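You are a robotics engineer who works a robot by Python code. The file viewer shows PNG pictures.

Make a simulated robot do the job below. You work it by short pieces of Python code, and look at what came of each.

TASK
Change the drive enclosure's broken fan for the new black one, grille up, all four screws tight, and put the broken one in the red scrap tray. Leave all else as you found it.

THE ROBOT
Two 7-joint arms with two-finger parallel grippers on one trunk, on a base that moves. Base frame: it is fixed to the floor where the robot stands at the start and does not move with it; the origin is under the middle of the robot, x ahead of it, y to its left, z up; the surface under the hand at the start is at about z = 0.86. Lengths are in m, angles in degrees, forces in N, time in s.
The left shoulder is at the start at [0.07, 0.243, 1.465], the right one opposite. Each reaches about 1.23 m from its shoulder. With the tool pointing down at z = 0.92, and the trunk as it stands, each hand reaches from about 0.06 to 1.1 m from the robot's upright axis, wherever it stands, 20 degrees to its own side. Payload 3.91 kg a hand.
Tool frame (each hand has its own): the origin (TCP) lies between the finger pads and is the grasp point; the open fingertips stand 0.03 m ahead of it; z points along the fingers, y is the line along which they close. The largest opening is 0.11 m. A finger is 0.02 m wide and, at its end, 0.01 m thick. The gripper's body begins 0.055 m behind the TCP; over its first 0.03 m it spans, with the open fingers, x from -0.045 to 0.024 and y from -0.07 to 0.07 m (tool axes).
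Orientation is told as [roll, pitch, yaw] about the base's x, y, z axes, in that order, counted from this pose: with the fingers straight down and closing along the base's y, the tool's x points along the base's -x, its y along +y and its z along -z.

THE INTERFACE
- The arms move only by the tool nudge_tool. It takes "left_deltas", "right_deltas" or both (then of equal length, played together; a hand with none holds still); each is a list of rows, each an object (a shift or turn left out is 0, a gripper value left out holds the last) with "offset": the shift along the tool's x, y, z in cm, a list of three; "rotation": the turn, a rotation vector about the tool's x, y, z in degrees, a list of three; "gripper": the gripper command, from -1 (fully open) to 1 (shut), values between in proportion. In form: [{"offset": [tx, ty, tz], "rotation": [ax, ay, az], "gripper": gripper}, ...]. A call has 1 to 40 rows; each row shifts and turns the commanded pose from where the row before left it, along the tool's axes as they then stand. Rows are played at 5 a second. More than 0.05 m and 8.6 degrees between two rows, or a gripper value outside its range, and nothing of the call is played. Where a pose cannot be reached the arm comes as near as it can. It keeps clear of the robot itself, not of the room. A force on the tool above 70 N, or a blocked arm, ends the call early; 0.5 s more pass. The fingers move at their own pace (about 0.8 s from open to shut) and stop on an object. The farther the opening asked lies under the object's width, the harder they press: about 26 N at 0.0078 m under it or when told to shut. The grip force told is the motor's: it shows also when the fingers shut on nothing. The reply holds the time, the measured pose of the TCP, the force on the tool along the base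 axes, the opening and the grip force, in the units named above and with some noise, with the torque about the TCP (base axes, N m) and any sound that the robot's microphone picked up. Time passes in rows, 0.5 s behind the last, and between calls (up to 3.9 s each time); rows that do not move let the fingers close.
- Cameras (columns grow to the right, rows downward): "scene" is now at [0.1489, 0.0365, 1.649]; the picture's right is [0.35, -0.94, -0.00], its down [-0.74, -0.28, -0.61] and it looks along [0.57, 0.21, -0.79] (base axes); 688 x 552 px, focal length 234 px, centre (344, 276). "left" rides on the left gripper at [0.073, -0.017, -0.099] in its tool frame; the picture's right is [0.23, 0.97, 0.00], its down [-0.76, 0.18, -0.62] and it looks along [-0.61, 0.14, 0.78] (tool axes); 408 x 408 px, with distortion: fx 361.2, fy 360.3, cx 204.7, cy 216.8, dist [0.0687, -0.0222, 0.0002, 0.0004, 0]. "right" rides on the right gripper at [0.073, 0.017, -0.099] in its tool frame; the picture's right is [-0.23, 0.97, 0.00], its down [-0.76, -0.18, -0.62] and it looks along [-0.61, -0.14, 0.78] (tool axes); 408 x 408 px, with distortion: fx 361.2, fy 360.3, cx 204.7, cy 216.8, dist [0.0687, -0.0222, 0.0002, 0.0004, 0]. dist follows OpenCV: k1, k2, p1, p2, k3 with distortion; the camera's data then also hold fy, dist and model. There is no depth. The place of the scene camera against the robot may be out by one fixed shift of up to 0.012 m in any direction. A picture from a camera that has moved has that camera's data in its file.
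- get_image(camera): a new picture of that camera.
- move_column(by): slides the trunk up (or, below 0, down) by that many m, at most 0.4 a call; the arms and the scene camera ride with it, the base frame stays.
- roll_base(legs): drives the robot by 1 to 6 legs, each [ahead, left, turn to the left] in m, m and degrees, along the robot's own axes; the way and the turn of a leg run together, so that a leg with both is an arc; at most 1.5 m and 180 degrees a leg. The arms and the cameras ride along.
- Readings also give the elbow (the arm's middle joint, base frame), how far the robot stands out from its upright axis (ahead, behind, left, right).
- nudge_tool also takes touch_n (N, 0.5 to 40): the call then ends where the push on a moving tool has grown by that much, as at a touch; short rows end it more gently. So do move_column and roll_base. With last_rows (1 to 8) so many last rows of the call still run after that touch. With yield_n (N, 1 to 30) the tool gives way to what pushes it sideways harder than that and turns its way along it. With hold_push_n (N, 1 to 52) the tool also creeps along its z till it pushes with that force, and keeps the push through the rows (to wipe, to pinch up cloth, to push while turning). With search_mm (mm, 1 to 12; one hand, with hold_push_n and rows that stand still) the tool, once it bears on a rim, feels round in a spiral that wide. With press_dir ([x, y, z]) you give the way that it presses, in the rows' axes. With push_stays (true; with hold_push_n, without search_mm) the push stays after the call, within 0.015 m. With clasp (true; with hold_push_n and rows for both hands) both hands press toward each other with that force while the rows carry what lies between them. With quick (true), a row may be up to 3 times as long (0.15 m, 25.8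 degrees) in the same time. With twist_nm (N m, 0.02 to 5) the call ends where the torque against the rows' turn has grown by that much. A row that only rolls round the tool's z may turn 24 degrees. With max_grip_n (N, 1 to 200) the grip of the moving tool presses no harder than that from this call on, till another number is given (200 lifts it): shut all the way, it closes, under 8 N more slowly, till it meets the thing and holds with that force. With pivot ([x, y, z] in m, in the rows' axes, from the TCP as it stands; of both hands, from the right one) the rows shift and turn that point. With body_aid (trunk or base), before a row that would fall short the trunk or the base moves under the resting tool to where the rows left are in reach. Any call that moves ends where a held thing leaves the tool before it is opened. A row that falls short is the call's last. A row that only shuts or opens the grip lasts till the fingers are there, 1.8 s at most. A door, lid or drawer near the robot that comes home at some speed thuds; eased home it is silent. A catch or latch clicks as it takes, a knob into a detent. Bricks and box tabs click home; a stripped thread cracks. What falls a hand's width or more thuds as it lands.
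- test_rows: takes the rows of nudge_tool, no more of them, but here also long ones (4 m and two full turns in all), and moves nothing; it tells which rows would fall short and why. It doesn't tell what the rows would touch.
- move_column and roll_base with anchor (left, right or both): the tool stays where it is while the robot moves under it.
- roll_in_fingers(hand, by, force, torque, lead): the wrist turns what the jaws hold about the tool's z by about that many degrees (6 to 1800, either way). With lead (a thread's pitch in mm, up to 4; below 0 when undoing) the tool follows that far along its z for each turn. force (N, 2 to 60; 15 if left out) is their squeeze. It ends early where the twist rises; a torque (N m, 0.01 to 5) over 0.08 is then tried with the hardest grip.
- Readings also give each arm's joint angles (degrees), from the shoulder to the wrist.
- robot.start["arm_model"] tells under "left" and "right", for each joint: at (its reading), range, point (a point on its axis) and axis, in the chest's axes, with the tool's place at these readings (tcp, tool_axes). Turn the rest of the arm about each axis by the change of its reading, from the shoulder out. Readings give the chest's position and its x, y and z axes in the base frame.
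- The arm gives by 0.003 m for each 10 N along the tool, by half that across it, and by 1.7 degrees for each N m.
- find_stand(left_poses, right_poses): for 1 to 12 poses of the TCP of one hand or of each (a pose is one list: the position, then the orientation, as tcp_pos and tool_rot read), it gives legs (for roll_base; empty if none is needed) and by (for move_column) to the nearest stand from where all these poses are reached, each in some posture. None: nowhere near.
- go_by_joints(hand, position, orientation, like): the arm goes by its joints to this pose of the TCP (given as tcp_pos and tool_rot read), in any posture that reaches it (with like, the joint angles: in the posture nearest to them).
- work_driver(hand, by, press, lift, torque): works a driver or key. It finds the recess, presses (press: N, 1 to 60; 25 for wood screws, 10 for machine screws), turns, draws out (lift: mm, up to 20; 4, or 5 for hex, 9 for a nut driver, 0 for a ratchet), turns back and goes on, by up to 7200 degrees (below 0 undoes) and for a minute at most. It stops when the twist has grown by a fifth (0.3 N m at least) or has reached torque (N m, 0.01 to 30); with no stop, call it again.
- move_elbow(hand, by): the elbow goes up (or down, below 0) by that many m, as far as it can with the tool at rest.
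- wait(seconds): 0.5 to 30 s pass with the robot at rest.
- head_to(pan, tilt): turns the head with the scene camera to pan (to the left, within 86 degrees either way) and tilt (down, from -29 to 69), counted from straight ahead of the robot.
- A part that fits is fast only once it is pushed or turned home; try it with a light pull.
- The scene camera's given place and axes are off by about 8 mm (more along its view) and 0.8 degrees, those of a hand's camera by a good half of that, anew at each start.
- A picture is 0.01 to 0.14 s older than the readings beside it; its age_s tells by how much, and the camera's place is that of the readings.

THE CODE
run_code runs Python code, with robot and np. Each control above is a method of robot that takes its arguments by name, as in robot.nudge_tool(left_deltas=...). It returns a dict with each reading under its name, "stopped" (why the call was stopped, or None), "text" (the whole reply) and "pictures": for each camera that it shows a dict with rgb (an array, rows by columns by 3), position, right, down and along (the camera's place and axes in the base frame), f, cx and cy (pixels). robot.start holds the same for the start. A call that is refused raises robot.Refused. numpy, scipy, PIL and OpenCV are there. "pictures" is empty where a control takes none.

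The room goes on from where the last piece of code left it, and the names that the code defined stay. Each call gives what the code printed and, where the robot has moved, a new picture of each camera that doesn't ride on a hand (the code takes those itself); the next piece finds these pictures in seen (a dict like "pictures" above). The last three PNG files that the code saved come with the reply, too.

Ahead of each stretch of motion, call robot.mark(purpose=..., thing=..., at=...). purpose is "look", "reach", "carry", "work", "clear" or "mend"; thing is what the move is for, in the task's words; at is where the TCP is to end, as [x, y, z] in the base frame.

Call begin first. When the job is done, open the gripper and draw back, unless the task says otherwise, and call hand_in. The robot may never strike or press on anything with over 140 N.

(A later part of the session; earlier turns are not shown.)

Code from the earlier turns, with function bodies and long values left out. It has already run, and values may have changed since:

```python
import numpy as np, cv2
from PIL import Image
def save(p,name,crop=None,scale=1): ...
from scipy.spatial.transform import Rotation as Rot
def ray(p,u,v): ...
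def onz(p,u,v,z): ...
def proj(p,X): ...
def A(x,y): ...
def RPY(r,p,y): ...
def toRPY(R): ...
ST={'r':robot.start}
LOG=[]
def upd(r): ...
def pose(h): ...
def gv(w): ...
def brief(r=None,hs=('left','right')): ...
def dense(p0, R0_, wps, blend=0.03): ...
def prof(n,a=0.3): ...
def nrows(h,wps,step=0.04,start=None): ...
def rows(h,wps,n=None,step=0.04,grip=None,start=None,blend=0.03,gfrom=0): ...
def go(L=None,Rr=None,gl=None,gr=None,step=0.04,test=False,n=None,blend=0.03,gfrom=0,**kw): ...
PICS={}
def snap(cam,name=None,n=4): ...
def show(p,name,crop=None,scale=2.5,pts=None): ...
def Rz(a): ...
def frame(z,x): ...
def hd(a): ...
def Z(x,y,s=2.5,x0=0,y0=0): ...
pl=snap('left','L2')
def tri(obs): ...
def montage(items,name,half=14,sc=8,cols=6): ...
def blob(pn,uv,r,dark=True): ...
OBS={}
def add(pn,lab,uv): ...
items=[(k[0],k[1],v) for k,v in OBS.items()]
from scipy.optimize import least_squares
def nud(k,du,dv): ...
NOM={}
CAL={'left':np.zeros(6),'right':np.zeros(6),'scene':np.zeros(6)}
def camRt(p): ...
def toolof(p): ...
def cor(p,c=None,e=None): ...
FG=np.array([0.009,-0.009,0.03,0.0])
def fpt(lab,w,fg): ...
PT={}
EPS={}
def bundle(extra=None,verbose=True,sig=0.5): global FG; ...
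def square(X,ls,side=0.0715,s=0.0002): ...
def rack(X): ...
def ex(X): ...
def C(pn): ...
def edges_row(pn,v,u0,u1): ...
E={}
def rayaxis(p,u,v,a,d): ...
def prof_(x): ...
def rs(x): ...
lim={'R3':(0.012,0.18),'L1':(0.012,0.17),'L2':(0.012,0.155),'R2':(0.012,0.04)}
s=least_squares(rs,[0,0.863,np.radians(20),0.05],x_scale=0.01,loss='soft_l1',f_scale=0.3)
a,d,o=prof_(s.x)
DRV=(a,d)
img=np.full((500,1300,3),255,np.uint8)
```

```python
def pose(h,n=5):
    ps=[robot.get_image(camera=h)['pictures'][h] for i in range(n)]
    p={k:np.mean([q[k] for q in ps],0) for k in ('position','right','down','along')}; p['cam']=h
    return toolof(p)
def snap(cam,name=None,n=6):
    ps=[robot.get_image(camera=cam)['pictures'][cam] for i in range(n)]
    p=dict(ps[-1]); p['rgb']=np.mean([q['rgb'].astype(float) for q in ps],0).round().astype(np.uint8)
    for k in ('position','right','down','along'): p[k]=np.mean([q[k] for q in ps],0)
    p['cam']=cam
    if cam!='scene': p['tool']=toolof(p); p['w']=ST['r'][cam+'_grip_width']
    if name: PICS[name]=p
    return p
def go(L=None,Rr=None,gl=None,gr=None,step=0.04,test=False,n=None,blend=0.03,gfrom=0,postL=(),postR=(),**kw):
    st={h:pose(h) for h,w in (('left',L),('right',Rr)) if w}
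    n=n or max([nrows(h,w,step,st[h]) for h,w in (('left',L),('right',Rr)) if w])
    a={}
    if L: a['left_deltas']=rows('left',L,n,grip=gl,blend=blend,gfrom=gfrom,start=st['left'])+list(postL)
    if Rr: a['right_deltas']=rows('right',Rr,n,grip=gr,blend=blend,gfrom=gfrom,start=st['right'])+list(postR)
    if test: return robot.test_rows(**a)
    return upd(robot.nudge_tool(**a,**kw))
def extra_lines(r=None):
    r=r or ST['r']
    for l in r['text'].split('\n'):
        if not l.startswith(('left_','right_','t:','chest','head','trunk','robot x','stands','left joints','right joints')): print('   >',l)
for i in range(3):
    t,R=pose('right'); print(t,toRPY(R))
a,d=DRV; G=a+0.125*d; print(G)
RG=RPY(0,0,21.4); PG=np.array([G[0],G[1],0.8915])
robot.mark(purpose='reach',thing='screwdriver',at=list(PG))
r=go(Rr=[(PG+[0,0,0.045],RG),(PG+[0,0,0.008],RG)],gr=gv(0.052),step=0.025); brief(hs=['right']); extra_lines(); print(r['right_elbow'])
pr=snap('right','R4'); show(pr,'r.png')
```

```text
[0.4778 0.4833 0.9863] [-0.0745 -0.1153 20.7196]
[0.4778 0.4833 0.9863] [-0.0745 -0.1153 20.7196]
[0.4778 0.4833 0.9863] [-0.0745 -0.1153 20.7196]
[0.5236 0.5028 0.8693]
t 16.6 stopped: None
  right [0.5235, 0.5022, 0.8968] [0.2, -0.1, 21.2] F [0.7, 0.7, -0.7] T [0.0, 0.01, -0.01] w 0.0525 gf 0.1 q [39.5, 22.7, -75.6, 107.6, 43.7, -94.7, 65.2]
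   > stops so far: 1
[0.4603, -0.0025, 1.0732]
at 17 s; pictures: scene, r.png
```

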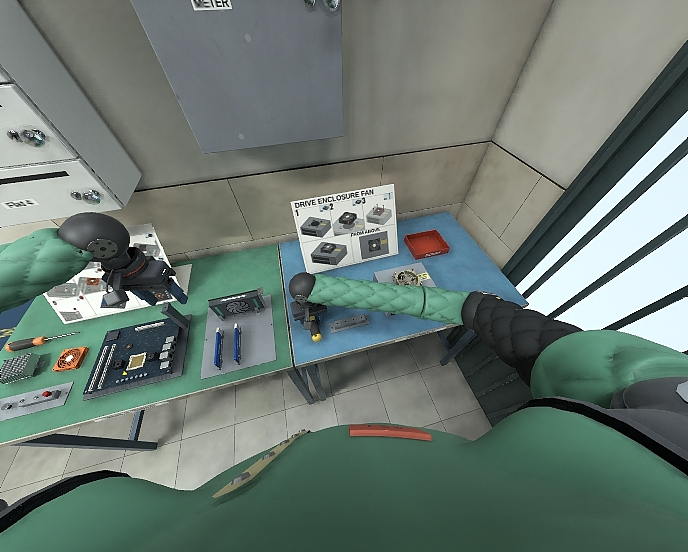

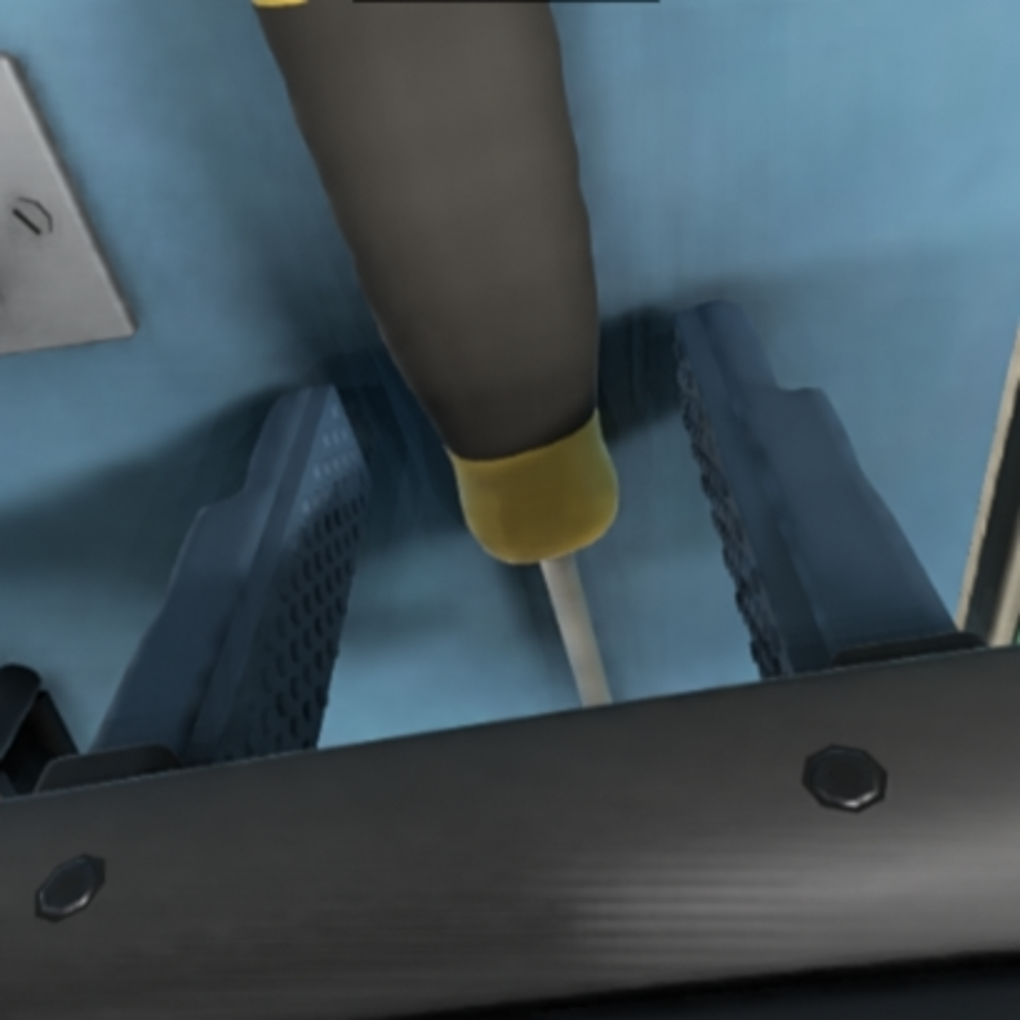

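```python
print('then',PICS['R4']['tool'][0],toRPY(PICS['R4']['tool'][1]))
print('R3',PICS['R3']['tool'][0],toRPY(PICS['R3']['tool'][1]))
p=snap('right','R4'); print('now',p['tool'][0],toRPY(p['tool'][1]))
im=[robot.get_image(camera='right') for i in range(2)]; print(im[0]['text'],im[0]['taken'], np.abs(im[0]['pictures']['right']['rgb'].astype(int)-im[1]['pictures']['right']['rgb']).mean())
print((proj(C('R4'),[PT['rc'],PT['rs']])+.5)*2.5-.5)
add('R4','rc',Z(136,333)); add('R4','rs',Z(31,217))
montage([('R4',l,OBS[('R4',l)]) for l in ('rc','rs')],'a.png',cols=2)
bundle(ex)
```

```text
then [0.5224 0.5026 0.8983] [ 0.2974 -0.0607 21.2022]
R3 [0.477  0.4813 0.9864] [-0.1 -0.1 20.7]
now [0.5224 0.5026 0.8983] [ 0.2974 -0.0607 21.2022]
taken  4.82840934576445
[[136.603  332.2373]
 [ 29.6689 221.5122]]
cost 14.669043410254929 42
left [-1.1026 -2.3204 -3.5212] [ 0.1649  0.2816 -0.3744] sd [0.4964 0.7162 1.0172] [0.1459 0.1639 0.0978]
right [0.0601 1.2762 3.7332] [ 0.224 -0.047  0.046] sd [0.6181 0.8072 1.0059] [0.2128 0.2152 0.1059]
fg [ 0.0094 -0.0093  0.0299  0.0004]
card [0.7474 0.5522 0.858 ] [1.4 0.8 2.8]
h1 [0.5129 0.41   0.8823] [0.7 0.5 1.6]
h2 [0.5217 0.3811 0.8823] [0.7 0.6 1.6]
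h3 [0.5305 0.3522 0.8823] [0.8 0.7 1.6]
h4 [0.5394 0.3232 0.8823] [0.9 0.8 1.6]
n1 [0.6096 0.4081 0.8834] [1.1 0.6 1.8]
n2 [0.68   0.4205 0.8834] [1.2 0.7 1.8]
n3 [0.6924 0.35   0.8834] [1.2 0.8 1.8]
n4 [0.622  0.3377 0.8834] [1.1 0.7 1.9]
rc [0.5236 0.442  0.8588] [0.8 0.5 1.7]
rs [0.5071 0.4296 0.8596] [0.7 0.5 1.7]
rt [0.5199 0.4239 0.8823] [0.7 0.5 1.6]
tip [0.6397 0.5488 0.8626] [1.  0.6 1.6]
at 17 s; pictures: a.png
```

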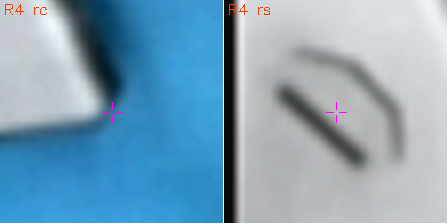

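```python
PG=np.array([G[0],G[1],0.8905])
r=go(Rr=[(PG,RG)],n=3,touch_n=4); brief(hs=['right']); extra_lines()
r=upd(robot.nudge_tool(right_deltas=[{'gripper':1}])); brief(hs=['right']); extra_lines()
pr=snap('right','R5'); show(pr,'r.png'); print(pr['tool'][0])
```

```text
t 17.6 stopped: None
  right [0.5238, 0.5023, 0.8923] [-0.3, 0.4, 21.2] F [1.1, 0.4, -0.5] T [-0.01, 0.0, -0.01] w 0.0525 gf 0.0 q [39.4, 22.4, -75.9, 106.7, 43.4, -94.7, 65.0]
   > stops so far: 1
t 18.6 stopped: None
  right [0.5241, 0.5016, 0.8912] [0.0, 0.3, 21.3] F [0.1, -1.0, 2.0] T [-0.04, 0.01, 0.01] w 0.0271 gf 25.7 q [39.3, 22.6, -75.8, 106.7, 43.5, -94.3, 64.8]
   > stops so far: 1
[0.5241 0.5019 0.89  ]
at 19 s; pictures: scene, r.png
```

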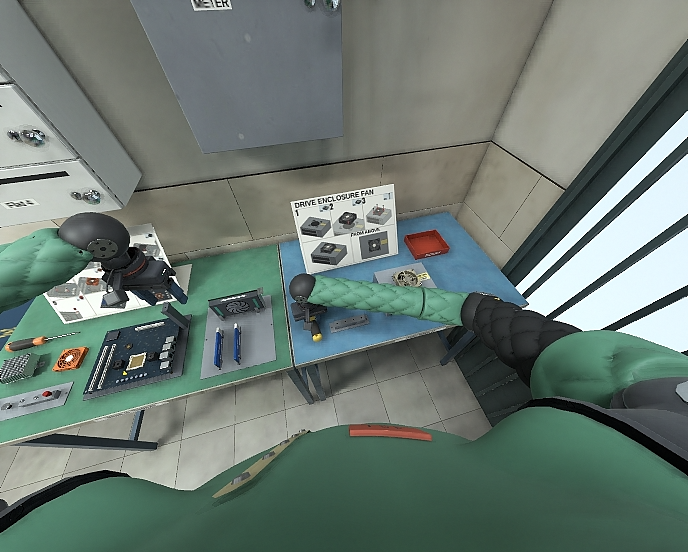

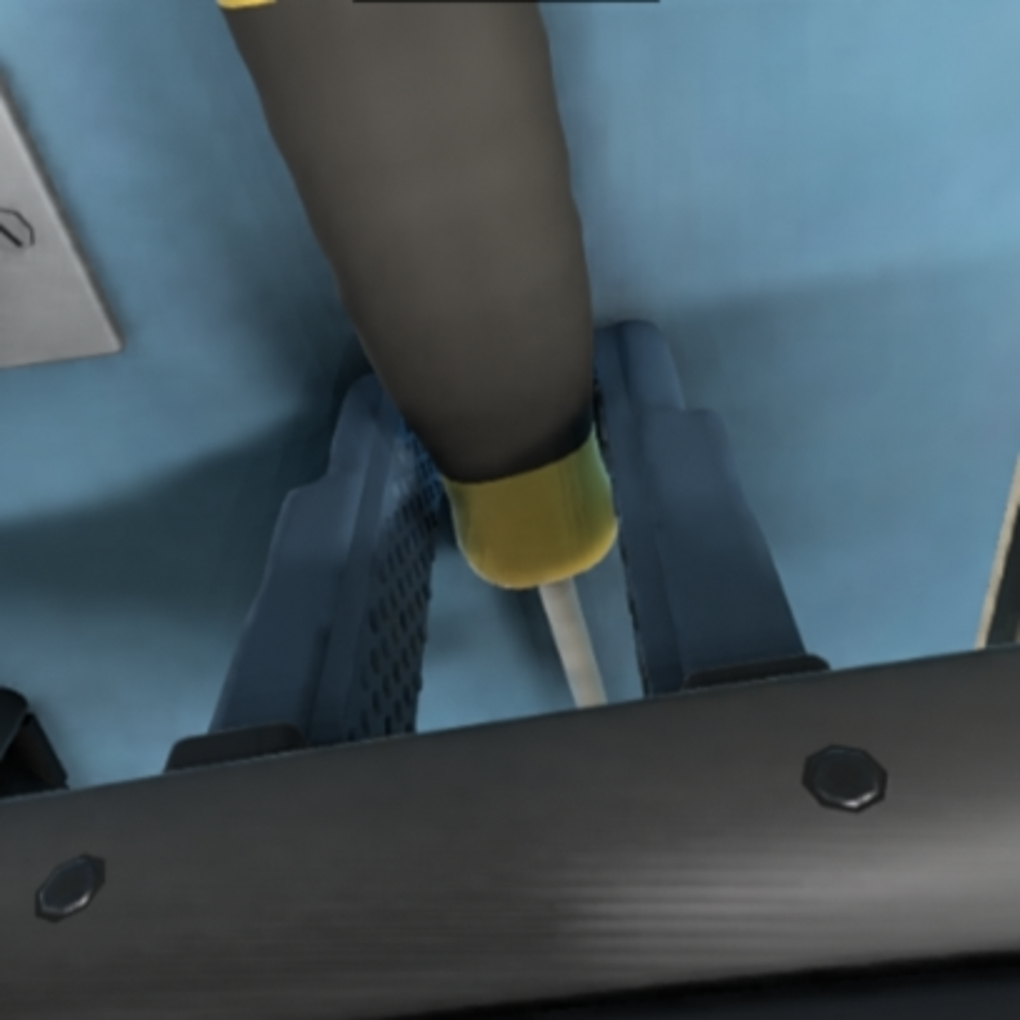

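```python
t,R=pose('right'); PICK=(t.copy(),R.copy()); print(t,toRPY(R))
Gt=R.T@(G-t); dt=R.T@d; Gt[1]=0; dt[1]=0; dt/=np.linalg.norm(dt); print(Gt,dt)
H=np.array([0.52,0.42,1.08]); head=50
Fd=np.stack([dt,[0,1,0],np.cross(dt,[0,1,0])],1)
RH=frame(hd(head),[0,0,1])@Fd.T; PH=H-RH@Gt
RLH=RPY(0,0,head-90)
Lw=[([0.49,0.60,1.225],RPY(0,0,-20)),(H+[0,0,0.135],RLH)]
Rw=[(t+[0,0,0.075],R),(PH,RH)]
print(go(L=Lw,Rr=Rw,test=True,n=24)['text'])
print(go(L=Lw+[(H+[0,0,0.044],RLH)],Rr=Rw,test=True,n=30)['text'])
```

```text
[0.5241 0.5019 0.89  ] [ 0.0568  0.2352 21.1812]
[0.     0.     0.0206] [ 0.9988  0.     -0.0487]
every row is in reach
every row is in reach
at 19 s; pictures: scene
```

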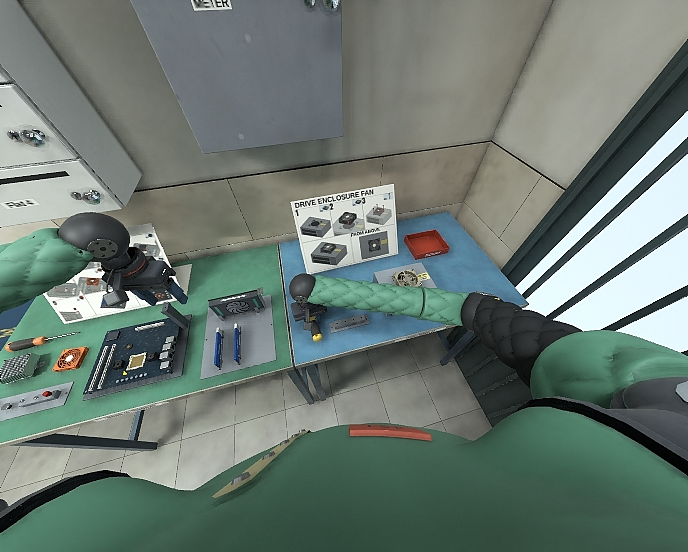

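```python
robot.mark(purpose='carry',thing='screwdriver, to the left hand',at=list(PH))
r=go(L=Lw,Rr=Rw,n=22,postL=[{},{}],postR=[{},{}]); brief(); extra_lines(); print(r['left_elbow'],r['right_elbow'])
pl=snap('left','L3'); show(pl,'l.png',pts=proj(C('L3'),[H+[0,0,z] for z in (0.078,0.04,0,-0.028,-0.125)]))
pr=snap('right','R6'); show(pr,'r.png')
```

```text
Traceback (most recent call last):
  File "code18", line 3, in <module>
    r=go(L=Lw,Rr=Rw,n=22,postL=[{},{}],postR=[{},{}]); brief(); extra_lines(); print(r['left_elbow'],r['right_elbow'])
  File "code14", line 21, in go
    return upd(robot.nudge_tool(**a,**kw))
               ~~~~~~~~~~~~~~~~^^^^^^^^^^
Refused: row 6 steps farther than a row can; nothing moved
at 19 s; pictures: scene
```

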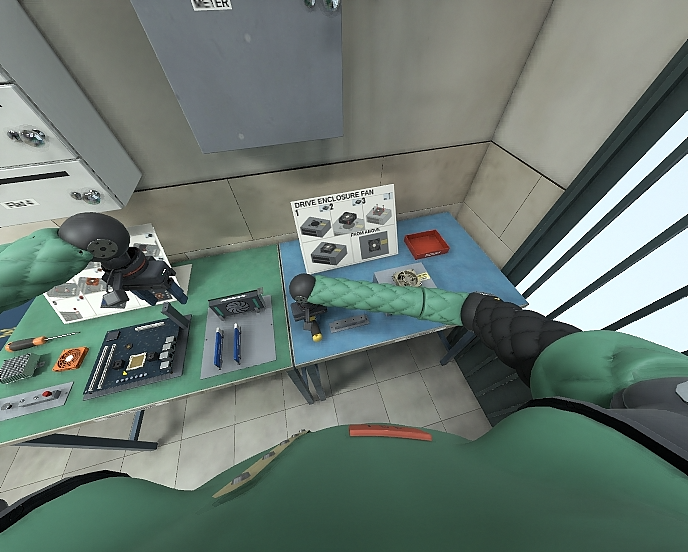

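```python
for h,w in (('left',Lw),('right',Rw)):
    rr=rows(h,w,22); print(h,[(round(np.linalg.norm(x['offset']),1),round(np.linalg.norm(x['rotation']),1)) for x in rr])
print(RH,toRPY(RH),Fd)
```

```text
left [(np.float64(0.2), np.float64(0.2)), (np.float64(0.6), np.float64(0.7)), (np.float64(1.0), np.float64(1.1)), (np.float64(1.4), np.float64(1.5)), (np.float64(1.9), np.float64(2.0)), (np.float64(2.3), np.float64(2.4)), (np.float64(2.6), np.float64(2.8)), (np.float64(2.7), np.float64(2.9)), (np.float64(2.7), np.float64(2.9)), (np.float64(2.7), np.float64(2.9)), (np.float64(2.7), np.float64(2.9)), (np.float64(2.7), np.float64(2.9)), (np.float64(2.7), np.float64(3.0)), (np.float64(2.7), np.float64(3.0)), (np.float64(2.7), np.float64(3.0)), (np.float64(2.6), np.float64(2.9)), (np.float64(2.3), np.float64(2.5)), (np.float64(1.9), np.float64(2.0)), (np.float64(1.4), np.float64(1.6)), (np.float64(1.0), np.float64(1.1)), (np.float64(0.6), np.float64(0.7)), (np.float64(0.2), np.float64(0.2))]
right [(np.float64(0.5), np.float64(0.0)), (np.float64(1.4), np.float64(0.0)), (np.float64(2.3), np.float64(0.0)), (np.float64(2.6), np.float64(0.0)), (np.float64(1.4), np.float64(7.2)), (np.float64(0.9), np.float64(9.4)), (np.float64(1.0), np.float64(10.9)), (np.float64(1.1), np.float64(11.2)), (np.float64(1.1), np.float64(11.2)), (np.float64(1.1), np.float64(11.2)), (np.float64(1.1), np.float64(11.2)), (np.float64(1.1), np.float64(11.2)), (np.float64(1.1), np.float64(11.2)), (np.float64(1.1), np.float64(11.2)), (np.float64(1.1), np.float64(11.2)), (np.float64(1.0), np.float64(10.9)), (np.float64(0.9), np.float64(9.4)), (np.float64(0.7), np.float64(7.7)), (np.float64(0.6), np.float64(6.0)), (np.float64(0.4), np.float64(4.3)), (np.float64(0.2), np.float64(2.6)), (np.float64(0.1), np.float64(0.9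))]
[[ 0.0313  0.766   0.642 ]
 [ 0.0373 -0.6428  0.7651]
 [ 0.9988  0.     -0.0487]] [   0.       87.2058 -130.    ] [[ 0.9988  0.      0.0487]
 [ 0.      1.     -0.    ]
 [-0.0487  0.      0.9988]]
at 19 s; pictures: none, as the robot has not moved
```

```python
def hdel(a,e): return np.cos(np.radians(e))*hd(a)+np.array([0,0,np.sin(np.radians(e))])
t,R=pose('right')
for hh,el in ((130,50),(120,50),(140,45)):
    H=np.array([0.50,0.45,1.04]); e=hdel(hh,el); zr=hdel(hh,el-90)
    RH=frame(zr,e)@Fd.T; PH=H-RH@Gt
    RLH=frame(-e,hd(hh+90))
    Lw=[(H+0.135*e,RLH)]
    Rw=[(t+[0,0,0.06],R),(PH,RH)]
    print(hh,el,np.degrees(Rot.from_matrix(R.T@RH).magnitude()),Lw[0][0],toRPY(RLH))
    print(go(L=Lw,Rr=Rw,test=True)['text'])
    a_=rows('left',Lw,22); b_=rows('right',Rw,22)
    print(robot.test_rows(left_deltas=a_+[{'offset':[0,0,1.82]}]*5,right_deltas=b_+[{}]*5)['text'])
```

```text
130 50 83.51860559315531 [0.4442 0.5165 1.1434] [-40.   0.  40.]
left hand would fall short: row 15, 16 (row 15: joint 4 at its end (1 is at the shoulder); short by 0.007 m and 1.0 degrees; the last pose is in reach with the trunk moved by -0.4 m; with body_aid the robot looks for a place from which the rows are in reach)
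left hand would fall short: row 17, 19 (row 17: joint 4 at its end (1 is at the shoulder); short by 0.008 m and 1.0 degrees; the last pose is in reach with the trunk moved by -0.1 m; with body_aid the robot looks for a place from which the rows are in reach)
120 50 91.6898209823176 [0.4566 0.5252 1.1434] [-40.   0.  30.]
every row is in reach
every row is in reach
140 45 73.00701062574197 [0.4269 0.5114 1.1355] [-45.   0.  50.]
left hand would fall short: row 11, 12, 13, 14, 15, 16 (row 11: joint 4 at its end (1 is at the shoulder); short by 0.027 m and 5.0 degrees; the last pose is in reach with the trunk moved by -0.45 m; with body_aid the robot looks for a place from which the rows are in reach)
left hand would fall short: row 13, 14, 15, 16, 17, 18, 19, 21 (row 13: joint 4 at its end (1 is at the shoulder); short by 0.006 m and 1.0 degrees; the last pose is in reach with the trunk moved by -0.45 m; with body_aid the robot looks for a place from which the rows are in reach)
at 19 s; pictures: scene
```

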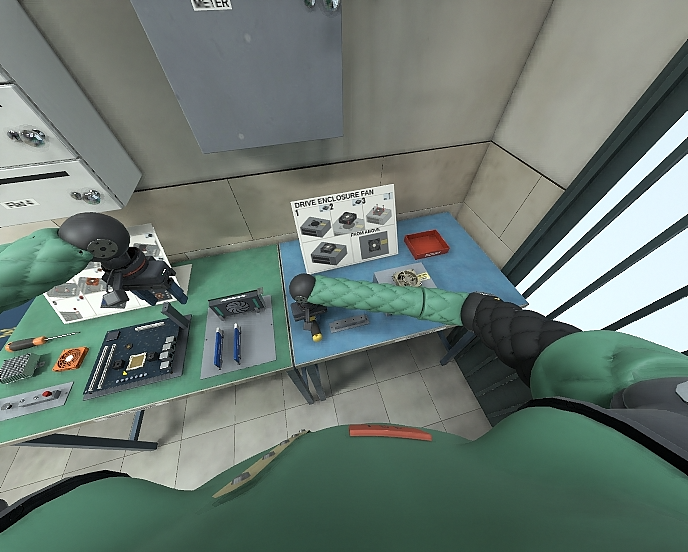

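```python
hh,el=120,50
H=np.array([0.55,0.42,1.05]); e=hdel(hh,el); zr=hdel(hh,el-90)
RH=frame(zr,e)@Fd.T; PH=H-RH@Gt
RLH=frame(-e,hd(hh+90))
Lw=[(H+0.135*e,RLH)]
Rw=[(t+[0,0,0.06],R),(PH,RH)]
a_=rows('left',Lw,22); b_=rows('right',Rw,22)
tt=robot.test_rows(left_deltas=a_+[{'offset':[0,0,1.82]}]*5,right_deltas=b_+[{}]*5)['text']; print(tt)
if tt=='every row is in reach':
    robot.mark(purpose='carry',thing='screwdriver, to the left hand',at=list(PH))
    r=go(L=Lw,Rr=Rw,n=22,postL=[{}],postR=[{}]); brief(); extra_lines(); print(r['left_elbow'],r['right_elbow'])
    pl=snap('left','L3'); show(pl,'l.png',pts=proj(C('L3'),[H+e*z for z in (0.078,0.04,0,-0.028,-0.125)]))
    pr=snap('right','R6'); show(pr,'r.png')
```

```text
every row is in reach
t 24.2 stopped: None
  left [0.5066, 0.4968, 1.1555] [-39.9, 0.4, 29.9] F [-0.1, 0.8, -0.6] T [0.0, 0.0, 0.04] w 0.0653 gf 0.0 q [30.3, 45.1, -46.5, 137.3, 58.3, -72.7, 89.9]
  right [0.558, 0.4073, 1.0663] [0.2, 47.1, -59.7] F [0.1, 0.0, -0.8] T [-0.01, 0.02, -0.01] w 0.0271 gf 25.9 q [20.9, 29.3, -34.7, 117.3, 80.0, -88.4, 124.6]
   > stops so far: 1
[0.1771, 0.99, 1.1311] [0.3409, -0.0923, 1.0254]
at 24 s; pictures: scene, l.png, r.png
```

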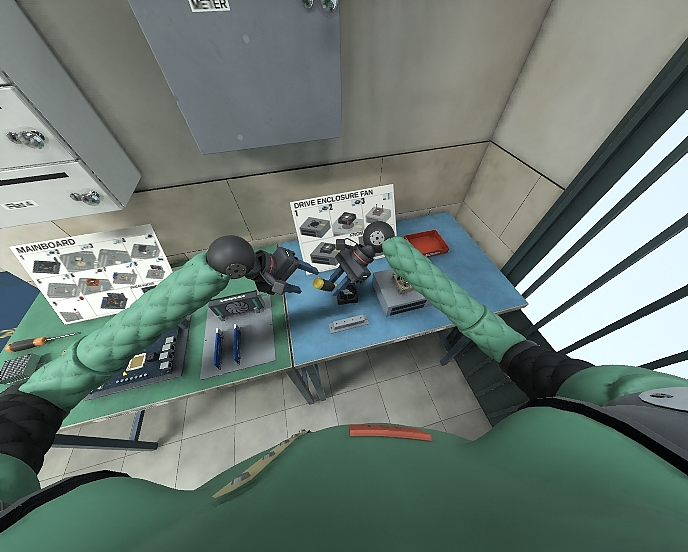

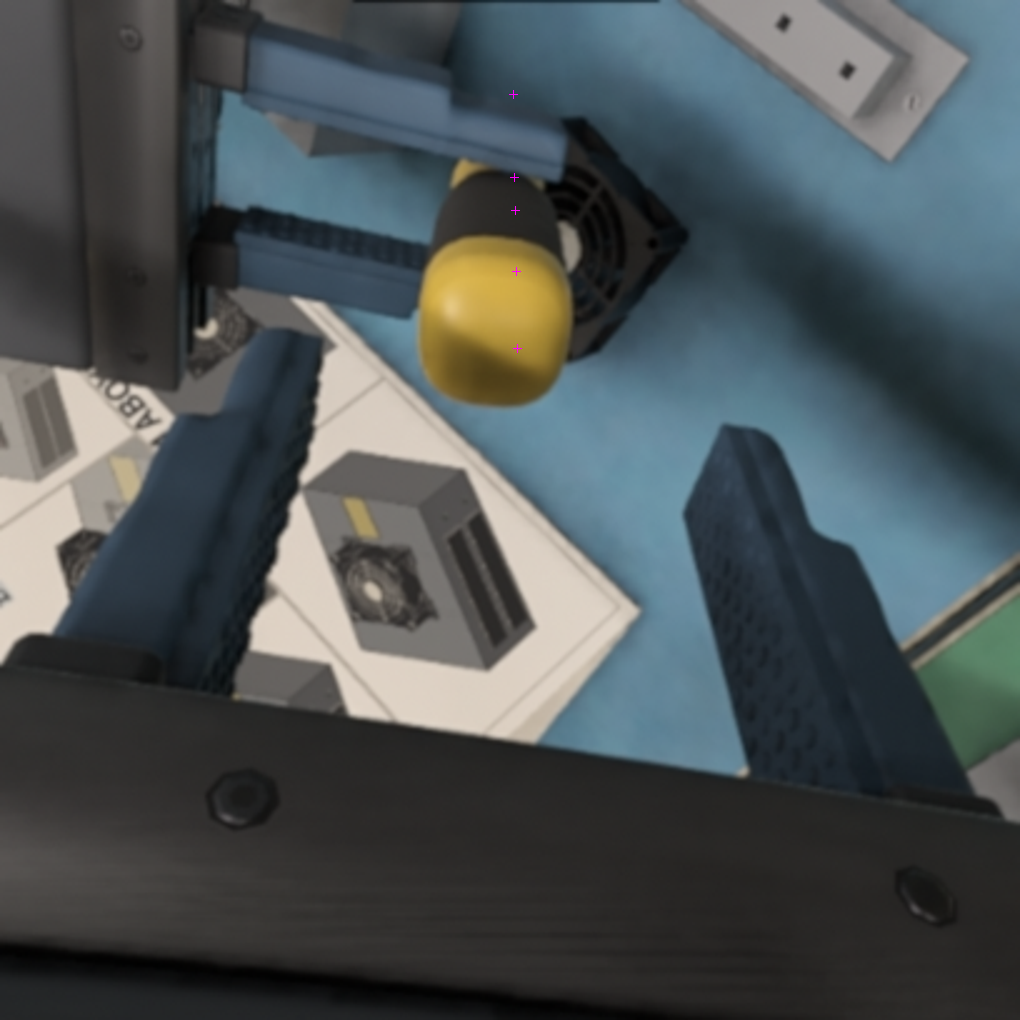

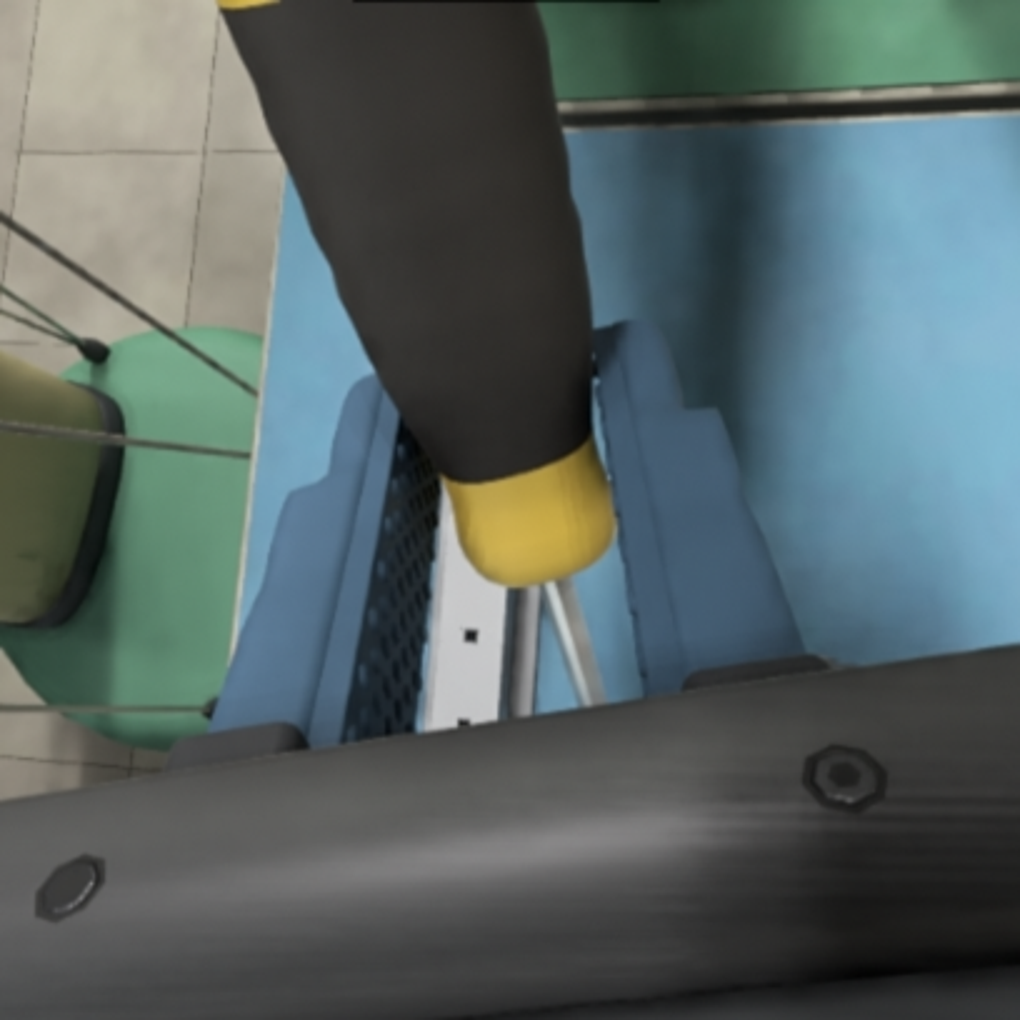

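```python
pl=snap('left','L3'); pr=snap('right','R6')
for pn in ('L3','R6'): print(pn,PICS[pn]['tool'][0],toRPY(PICS[pn]['tool'][1]))
print(PH,toRPY(RH))
for l in ('h1','h2','rc','rs','rt','card','n1'): print(l,(proj(C('L3'),PT[l])+.5)*2.5-.5)
for l in ('h1','h2'): print(l,(proj(C('R6'),PT[l])+.5)*2.5-.5)
add('L3','h1',blob('L3',Z(847,70),6)); add('L3','h2',blob('L3',Z(784,22),6)); add('L3','rc',Z(891,161)); add('L3','rs',Z(911,102)); add('L3','card',Z(641,610)); add('L3','rt',Z(858,118))
add('R6','h1',blob('R6',Z(471,635),5))
montage([(k[0],k[1],v) for k,v in OBS.items() if k[0] in('L3','R6')],'a.png',cols=4)
bundle(ex)
show(PICS['L3'],'b.png',(150,40,250,175),9)
```

```text
L3 [0.507  0.4965 1.1549] [-39.808    0.1312  30.1226]
R6 [0.5565 0.4072 1.0658] [  0.1302  47.0493 -59.7179]
[0.5576 0.4069 1.064 ] [  0.      47.2058 -60.    ]
h1 [[857.3164  64.1551]]
h2 [[793.0395  16.0203]]
rc [[900.8541 157.5119]]
rs [[923.0384  96.5733]]
rt [[860.8067 112.497 ]]
card [[648.1383 605.3281]]
n1 [[659.5056 237.8168]]
h1 [[486.1846 555.481 ]]
h2 [[479.3547 644.1777]]
  res R1 f-n [0.9186 0.1774]
  res L3 rt [-2.3076 -0.0697]
  res R6 h1 [  1.533  -24.2161]
cost 156.63657159748288 49
left [-1.9741 -2.6387 -3.4418] [ 0.413   0.6171 -0.362 ] sd [0.5202 0.7707 0.994 ] [0.1337 0.1679 0.0916]
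right [-1.224   2.0485  3.7245] [0.881  0.3785 0.0555] sd [0.6489 0.8622 0.9819] [0.2267 0.2246 0.1079]
fg [ 0.0098 -0.009   0.0312  0.0007]
card [0.745  0.5527 0.8576] [1.3 0.8 2.4]
h1 [0.5117 0.4093 0.8818] [0.7 0.5 1.5]
h2 [0.5206 0.3806 0.8818] [0.7 0.6 1.5]
h3 [0.5295 0.3519 0.8818] [0.7 0.7 1.5]
h4 [0.5383 0.3232 0.8818] [0.8 0.8 1.5]
n1 [0.6087 0.408  0.8815] [1.1 0.6 1.8]
n2 [0.6791 0.4207 0.8815] [1.2 0.7 1.8]
n3 [0.6917 0.3502 0.8815] [1.2 0.8 1.8]
n4 [0.6213 0.3376 0.8815] [1.1 0.7 1.9]
rc [0.522  0.4416 0.8588] [0.7 0.5 1.6]
rs [0.5057 0.4292 0.8596] [0.6 0.5 1.6]
rt [0.5185 0.4236 0.8818] [0.7 0.5 1.5]
tip [0.6381 0.549  0.861 ] [0.9 0.6 1.6]
at 24 s; pictures: a.png, b.png
```

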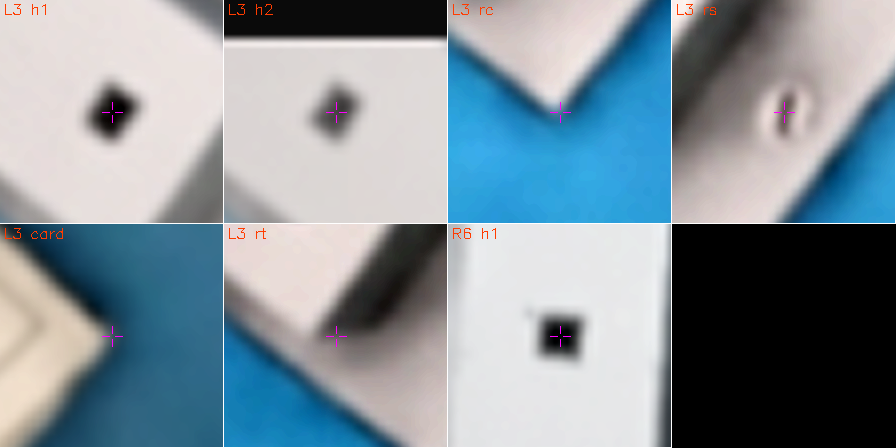

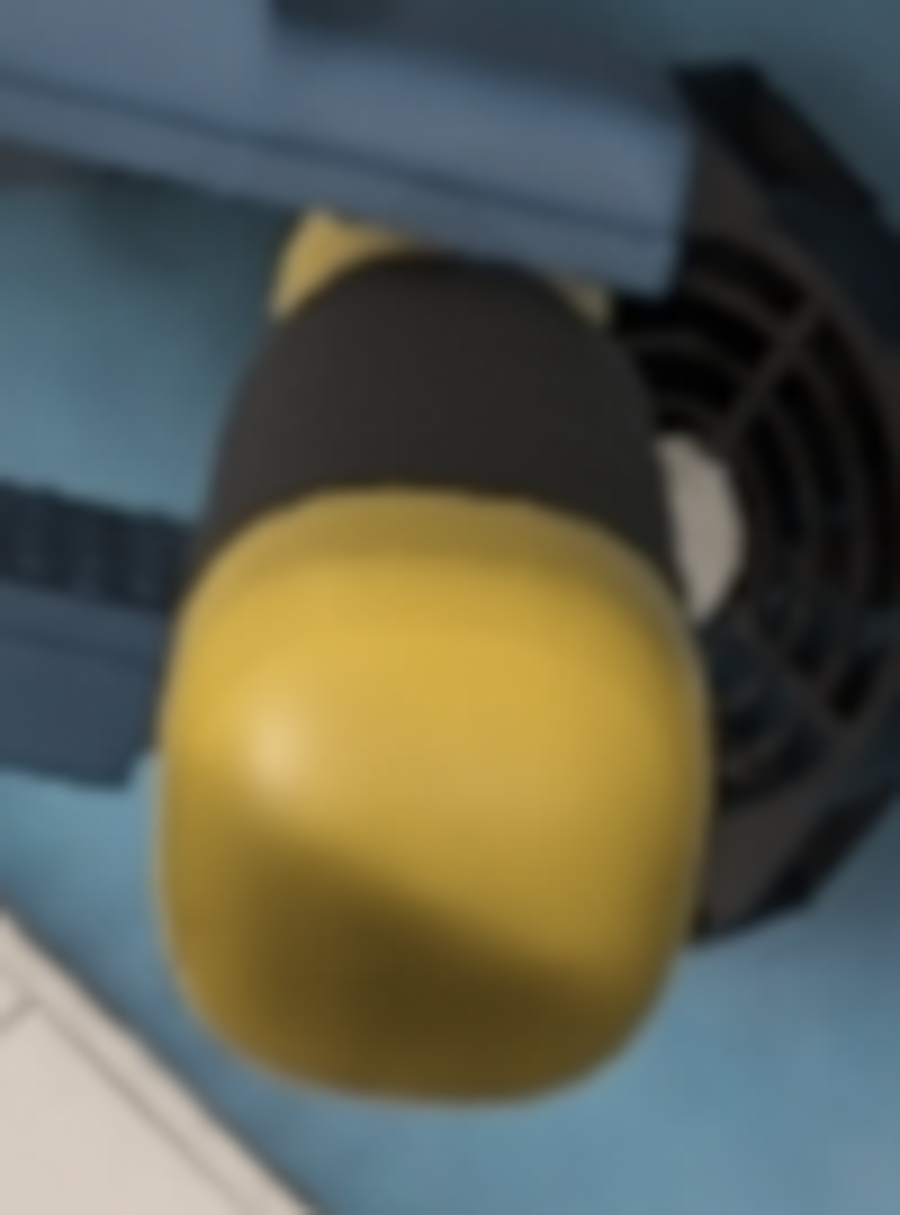

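```python
OBS[('R6','h2')]=OBS.pop(('R6','h1')); nud(('L3','rt'),-2.2,0); nud(('L3','rc'),-0.5,0); OBS[('L3','h2')]=Z(784,22)
bundle(ex)
tr,Rr_=pose('right'); tl,Rl=pose('left')
def inplane(p,uv):
    o,dd=ray(p,*uv); n=Rr_[:,1]; X=o+dd*((tr-o)@n)/(dd@n); return Rr_.T@(X-tr)
pc=C('L3')
for a1,a2 in [((158,830),(712,800)),((175,620),(690,620)),((222,440),(660,440)),((270,315),(612,320))]:
    q1=inplane(pc,Z(*a1,9,150,40)); q2=inplane(pc,Z(*a2,9,150,40)); print(q1,q2,(q1+q2)/2,np.linalg.norm(q1-q2))
w=0.0271
pts=[tr+Rr_@np.array([x,y,0.03]) for x in (0.0094,-0.0094) for y in (w/2+.0004,-w/2-.0004,w/2+.01,-w/2-.01)]
show(PICS['L3'],'b.png',(150,30,250,130),9,proj(pc,pts))
```

```text
res L0 f-f [-0.2878  0.967 ]
cost 25.972594414133653 49
left [-2.156  -1.0817 -5.1621] [ 0.2894  0.6445 -0.2683] sd [0.4612 0.6733 0.8588] [0.1273 0.1502 0.0893]
right [-0.8937  2.206   1.8517] [0.1918 0.3004 0.0799] sd [0.5932 0.7706 0.8142] [0.175  0.2059 0.1067]
fg [ 0.0094 -0.0094  0.0285  0.0006]
card [0.7457 0.5532 0.8617] [1.3 0.8 2.2]
h1 [0.5119 0.4109 0.8858] [0.5 0.5 1.1]
h2 [0.5207 0.3821 0.8858] [0.5 0.5 1.1]
h3 [0.5295 0.3533 0.8858] [0.6 0.6 1.1]
h4 [0.5383 0.3245 0.8858] [0.7 0.7 1.1]
n1 [0.609  0.409  0.8849] [1.  0.5 1.7]
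n2 [0.6793 0.4216 0.8849] [1.1 0.6 1.7]
n3 [0.6918 0.3511 0.8848] [1.1 0.7 1.7]
n4 [0.6215 0.3387 0.8849] [1.1 0.6 1.7]
rc [0.5224 0.4426 0.8628] [0.6 0.4 1.3]
rs [0.5063 0.4303 0.8634] [0.6 0.5 1.2]
rt [0.5189 0.4247 0.8858] [0.5 0.4 1.1]
tip [0.6388 0.5496 0.8652] [0.9 0.6 1.3]
[ 0.0786  0.     -0.0014] [0.0603 0.     0.0308] [0.0694 0.     0.0147] 0.03698284018612966
[ 0.0506  0.     -0.0009] [ 0.0328 -0.      0.0325] [0.0417 0.     0.0158] 0.037866869387370904
[ 0.0191 -0.      0.0018] [-0.0012  0.      0.034 ] [0.0089 0.     0.0179] 0.038077438744409234
[-0.0089 -0.      0.0053] [-0.0273  0.      0.0328] [-0.0181  0.      0.019 ] 0.03308004874029051
at 24 s; pictures: b.png
```

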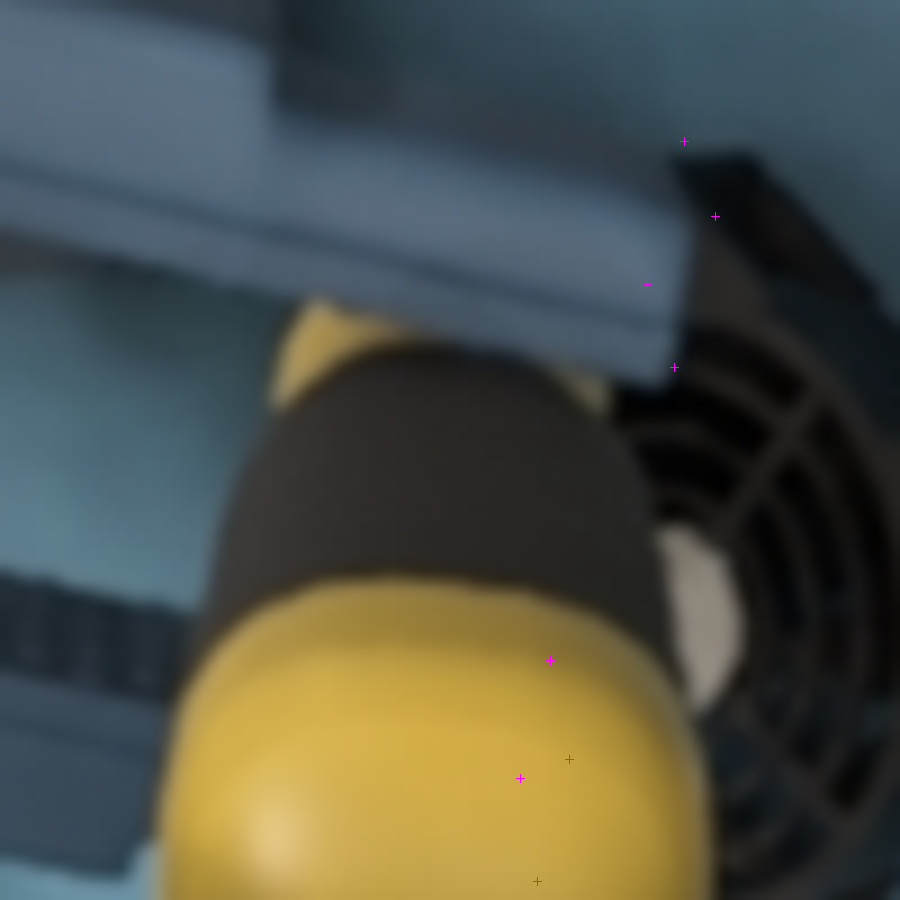

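```python
Gt=np.array([0,0,0.0185]); Hh=tr+Rr_@Gt; e=Rr_@dt
RLH=frame(-e,Rr_[:,1]*np.sign(Rr_[:,1]@Rl[:,0])); PLH=Hh+0.044*e
print(PLH,toRPY(RLH),Rl.T@(PLH-tl))
robot.mark(purpose='reach',thing='screwdriver handle',at=list(PLH))
r=go(L=[(PLH,RLH)],gl=gv(0.05),step=0.02,postL=[{},{}]); brief(); extra_lines()
pl=snap('left','L4'); show(pl,'l.png'); pr=snap('right','R7'); show(pr,'r.png')
tr,Rr_=pose('right'); tl,Rl=pose('left')
print(Rl.T@(tr+Rr_@Gt-tl),Rl.T@Rr_@dt)
```

```text
[0.5354 0.4434 1.0868] [-40.1565  -0.0887  30.1868] [ 0.0019 -0.0026  0.0908]
t 26.1 stopped: None
  left [0.5327, 0.4434, 1.086] [-40.0, -0.1, 29.9] F [-0.3, 0.4, -0.1] T [0.02, 0.03, -0.01] w 0.0502 gf 0.0 q [28.1, 38.1, -51.8, 130.6, 49.7, -70.4, 88.1]
  right [0.5581, 0.4068, 1.0663] [0.2, 47.1, -59.7] F [0.0, 0.3, -0.7] T [-0.03, 0.02, 0.0] w 0.0271 gf 25.7 q [20.9, 29.3, -34.7, 117.3, 79.9, -88.4, 124.6]
   > stops so far: 1
[-0.0024 -0.0017  0.0436] [ 0.0006  0.0026 -1.    ]
at 26 s; pictures: scene, l.png, r.png
```

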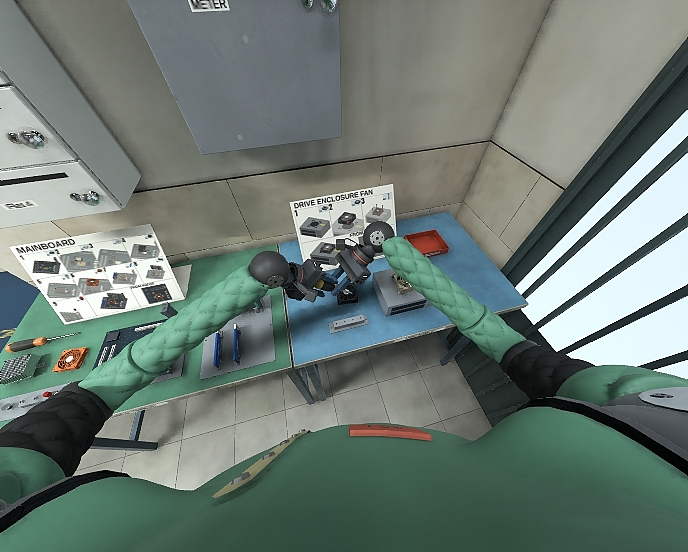

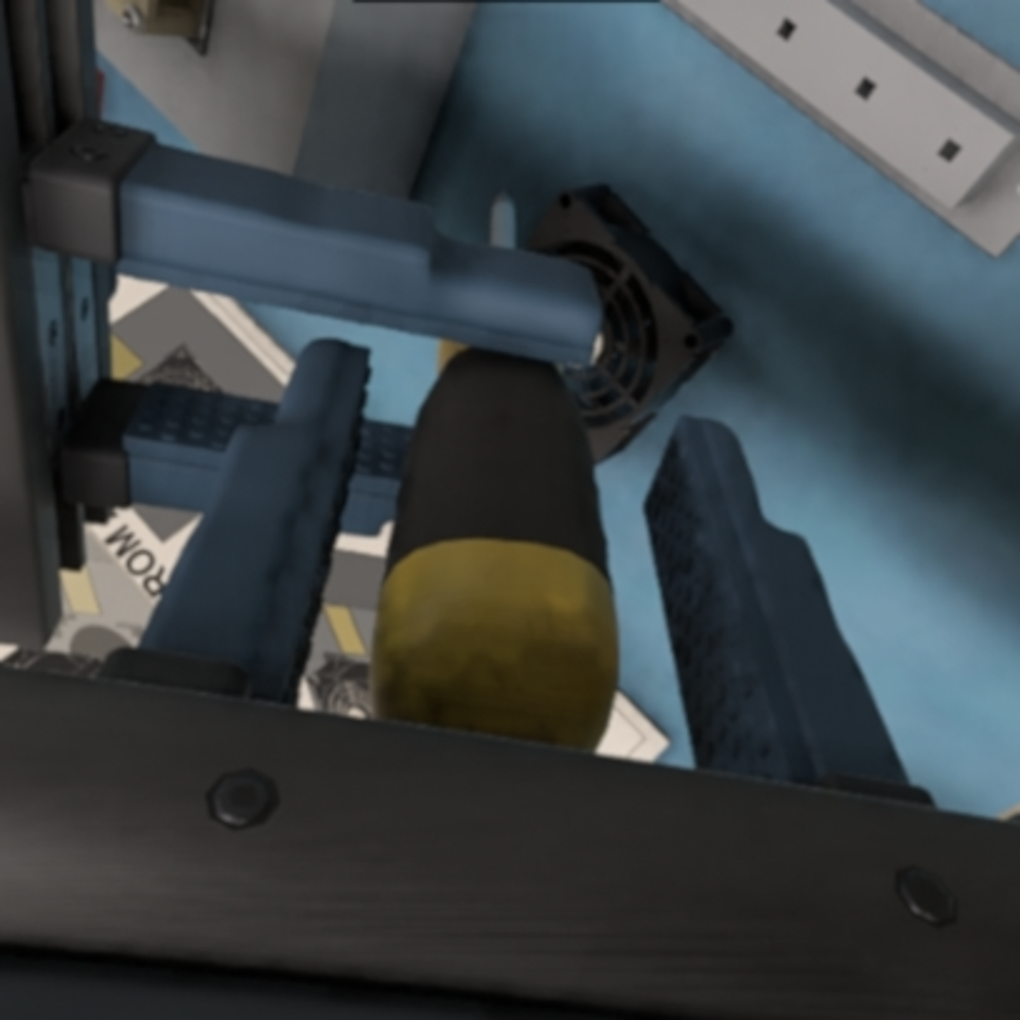

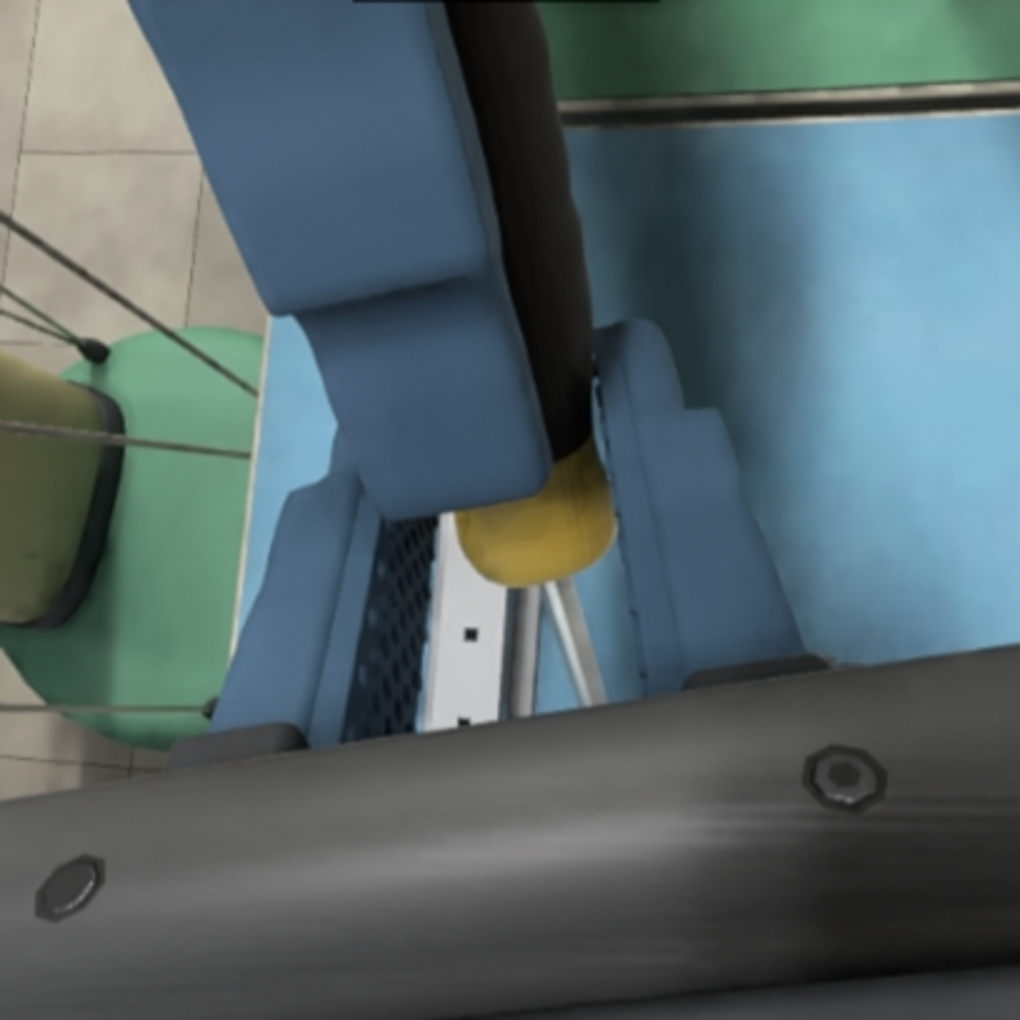

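```python
def rd(r,h): return np.array(r[h+'_tcp_pos'],float),RPY(*r[h+'_tool_rot'])
def cmp(p,r):
    t,R=toolof(p); t2,R2=rd(r,p['cam']); return R2.T@(t-t2)*1000,Rot.from_matrix(R2.T@R).as_rotvec(degrees=True)
bt={l['t']:l for l in LOG}; print(list(bt))
for pn,tt in (('L0',0),('R0',0),('L1',3.2),('R1',3.2),('L2',5.7),('R2',12.3),('R3',14.9),('R4',16.6),('R5',18.6),('L3',24.2),('R6',24.2),('L4',26.1),('R7',26.1)):
    print(pn,*cmp(PICS[pn],bt.get(tt,robot.start)))
for h in ('left','right'):
    p=snap(h); print(h,*cmp(p,ST['r']))
print({k:v for k,v in robot.start['pictures']['left'].items() if k!='rgb'})
```

```text
[3.2, 5.7, 7.3, 10.4, 12.3, 14.9, 16.6, 17.6, 18.6, 24.2, 26.1]
L0 [-0.3    -0.2767  2.0975] [-0.1121  0.0004 -0.0986]
R0 [ 1.5011 -0.1173  0.0514] [ 0.0315 -0.2114  0.071 ]
L1 [ 1.404  -0.298  -0.5891] [ 0.1013 -0.0223 -0.0574]
R1 [-0.2409  0.895   0.2131] [ 0.0792 -0.1436  0.1158]
L2 [-0.175   0.9249 -0.0837] [ 0.0223  0.0157 -0.1233]
R2 [ 0.694  -0.2111  0.9093] [-0.0927 -0.0643  0.0066]
R3 [-1.47    1.5577  0.1306] [-0.0256 -0.0153 -0.0196]
R4 [ 0.872   0.7405 -1.4894] [-0.0974  0.0393 -0.0021]
R5 [-0.1     0.2523  1.2152] [-0.0574 -0.0648  0.1188]
L3 [-0.2262  0.0296  0.7578] [-0.091  -0.349   0.0013]
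R6 [ 0.0584 -1.3187  0.8123] [ 0.0567 -0.0508  0.012 ]
L4 [-0.8173 -1.0169  0.4352] [-0.017  -0.1838 -0.1283]
R7 [ 0.5437 -0.3221  0.1631] [ 0.0477 -0.0254 -0.0274]
left [-0.8173 -1.0169  0.4352] [-0.017  -0.1838 -0.1283]
right [ 0.5437 -0.3221  0.1631] [ 0.0477 -0.0254 -0.0274]
{'position': array([0.6673, 0.5016, 1.2371]), 'right': array([-0.2258,  0.9742,  0.0002]), 'down': array([0.7627, 0.1766, 0.6221]), 'along': array([ 0.606 ,  0.1406, -0.783 ]), 'f': 361.2, 'cx': 204.7, 'cy': 216.8, 'fy': 360.3, 'dist': array([ 0.0687, -0.0222,  0.0002,  0.0004,  0.    ]), 'model': 'radial', 'age_s': 0.036}
at 26 s; pictures: none, as the robot has not moved
```

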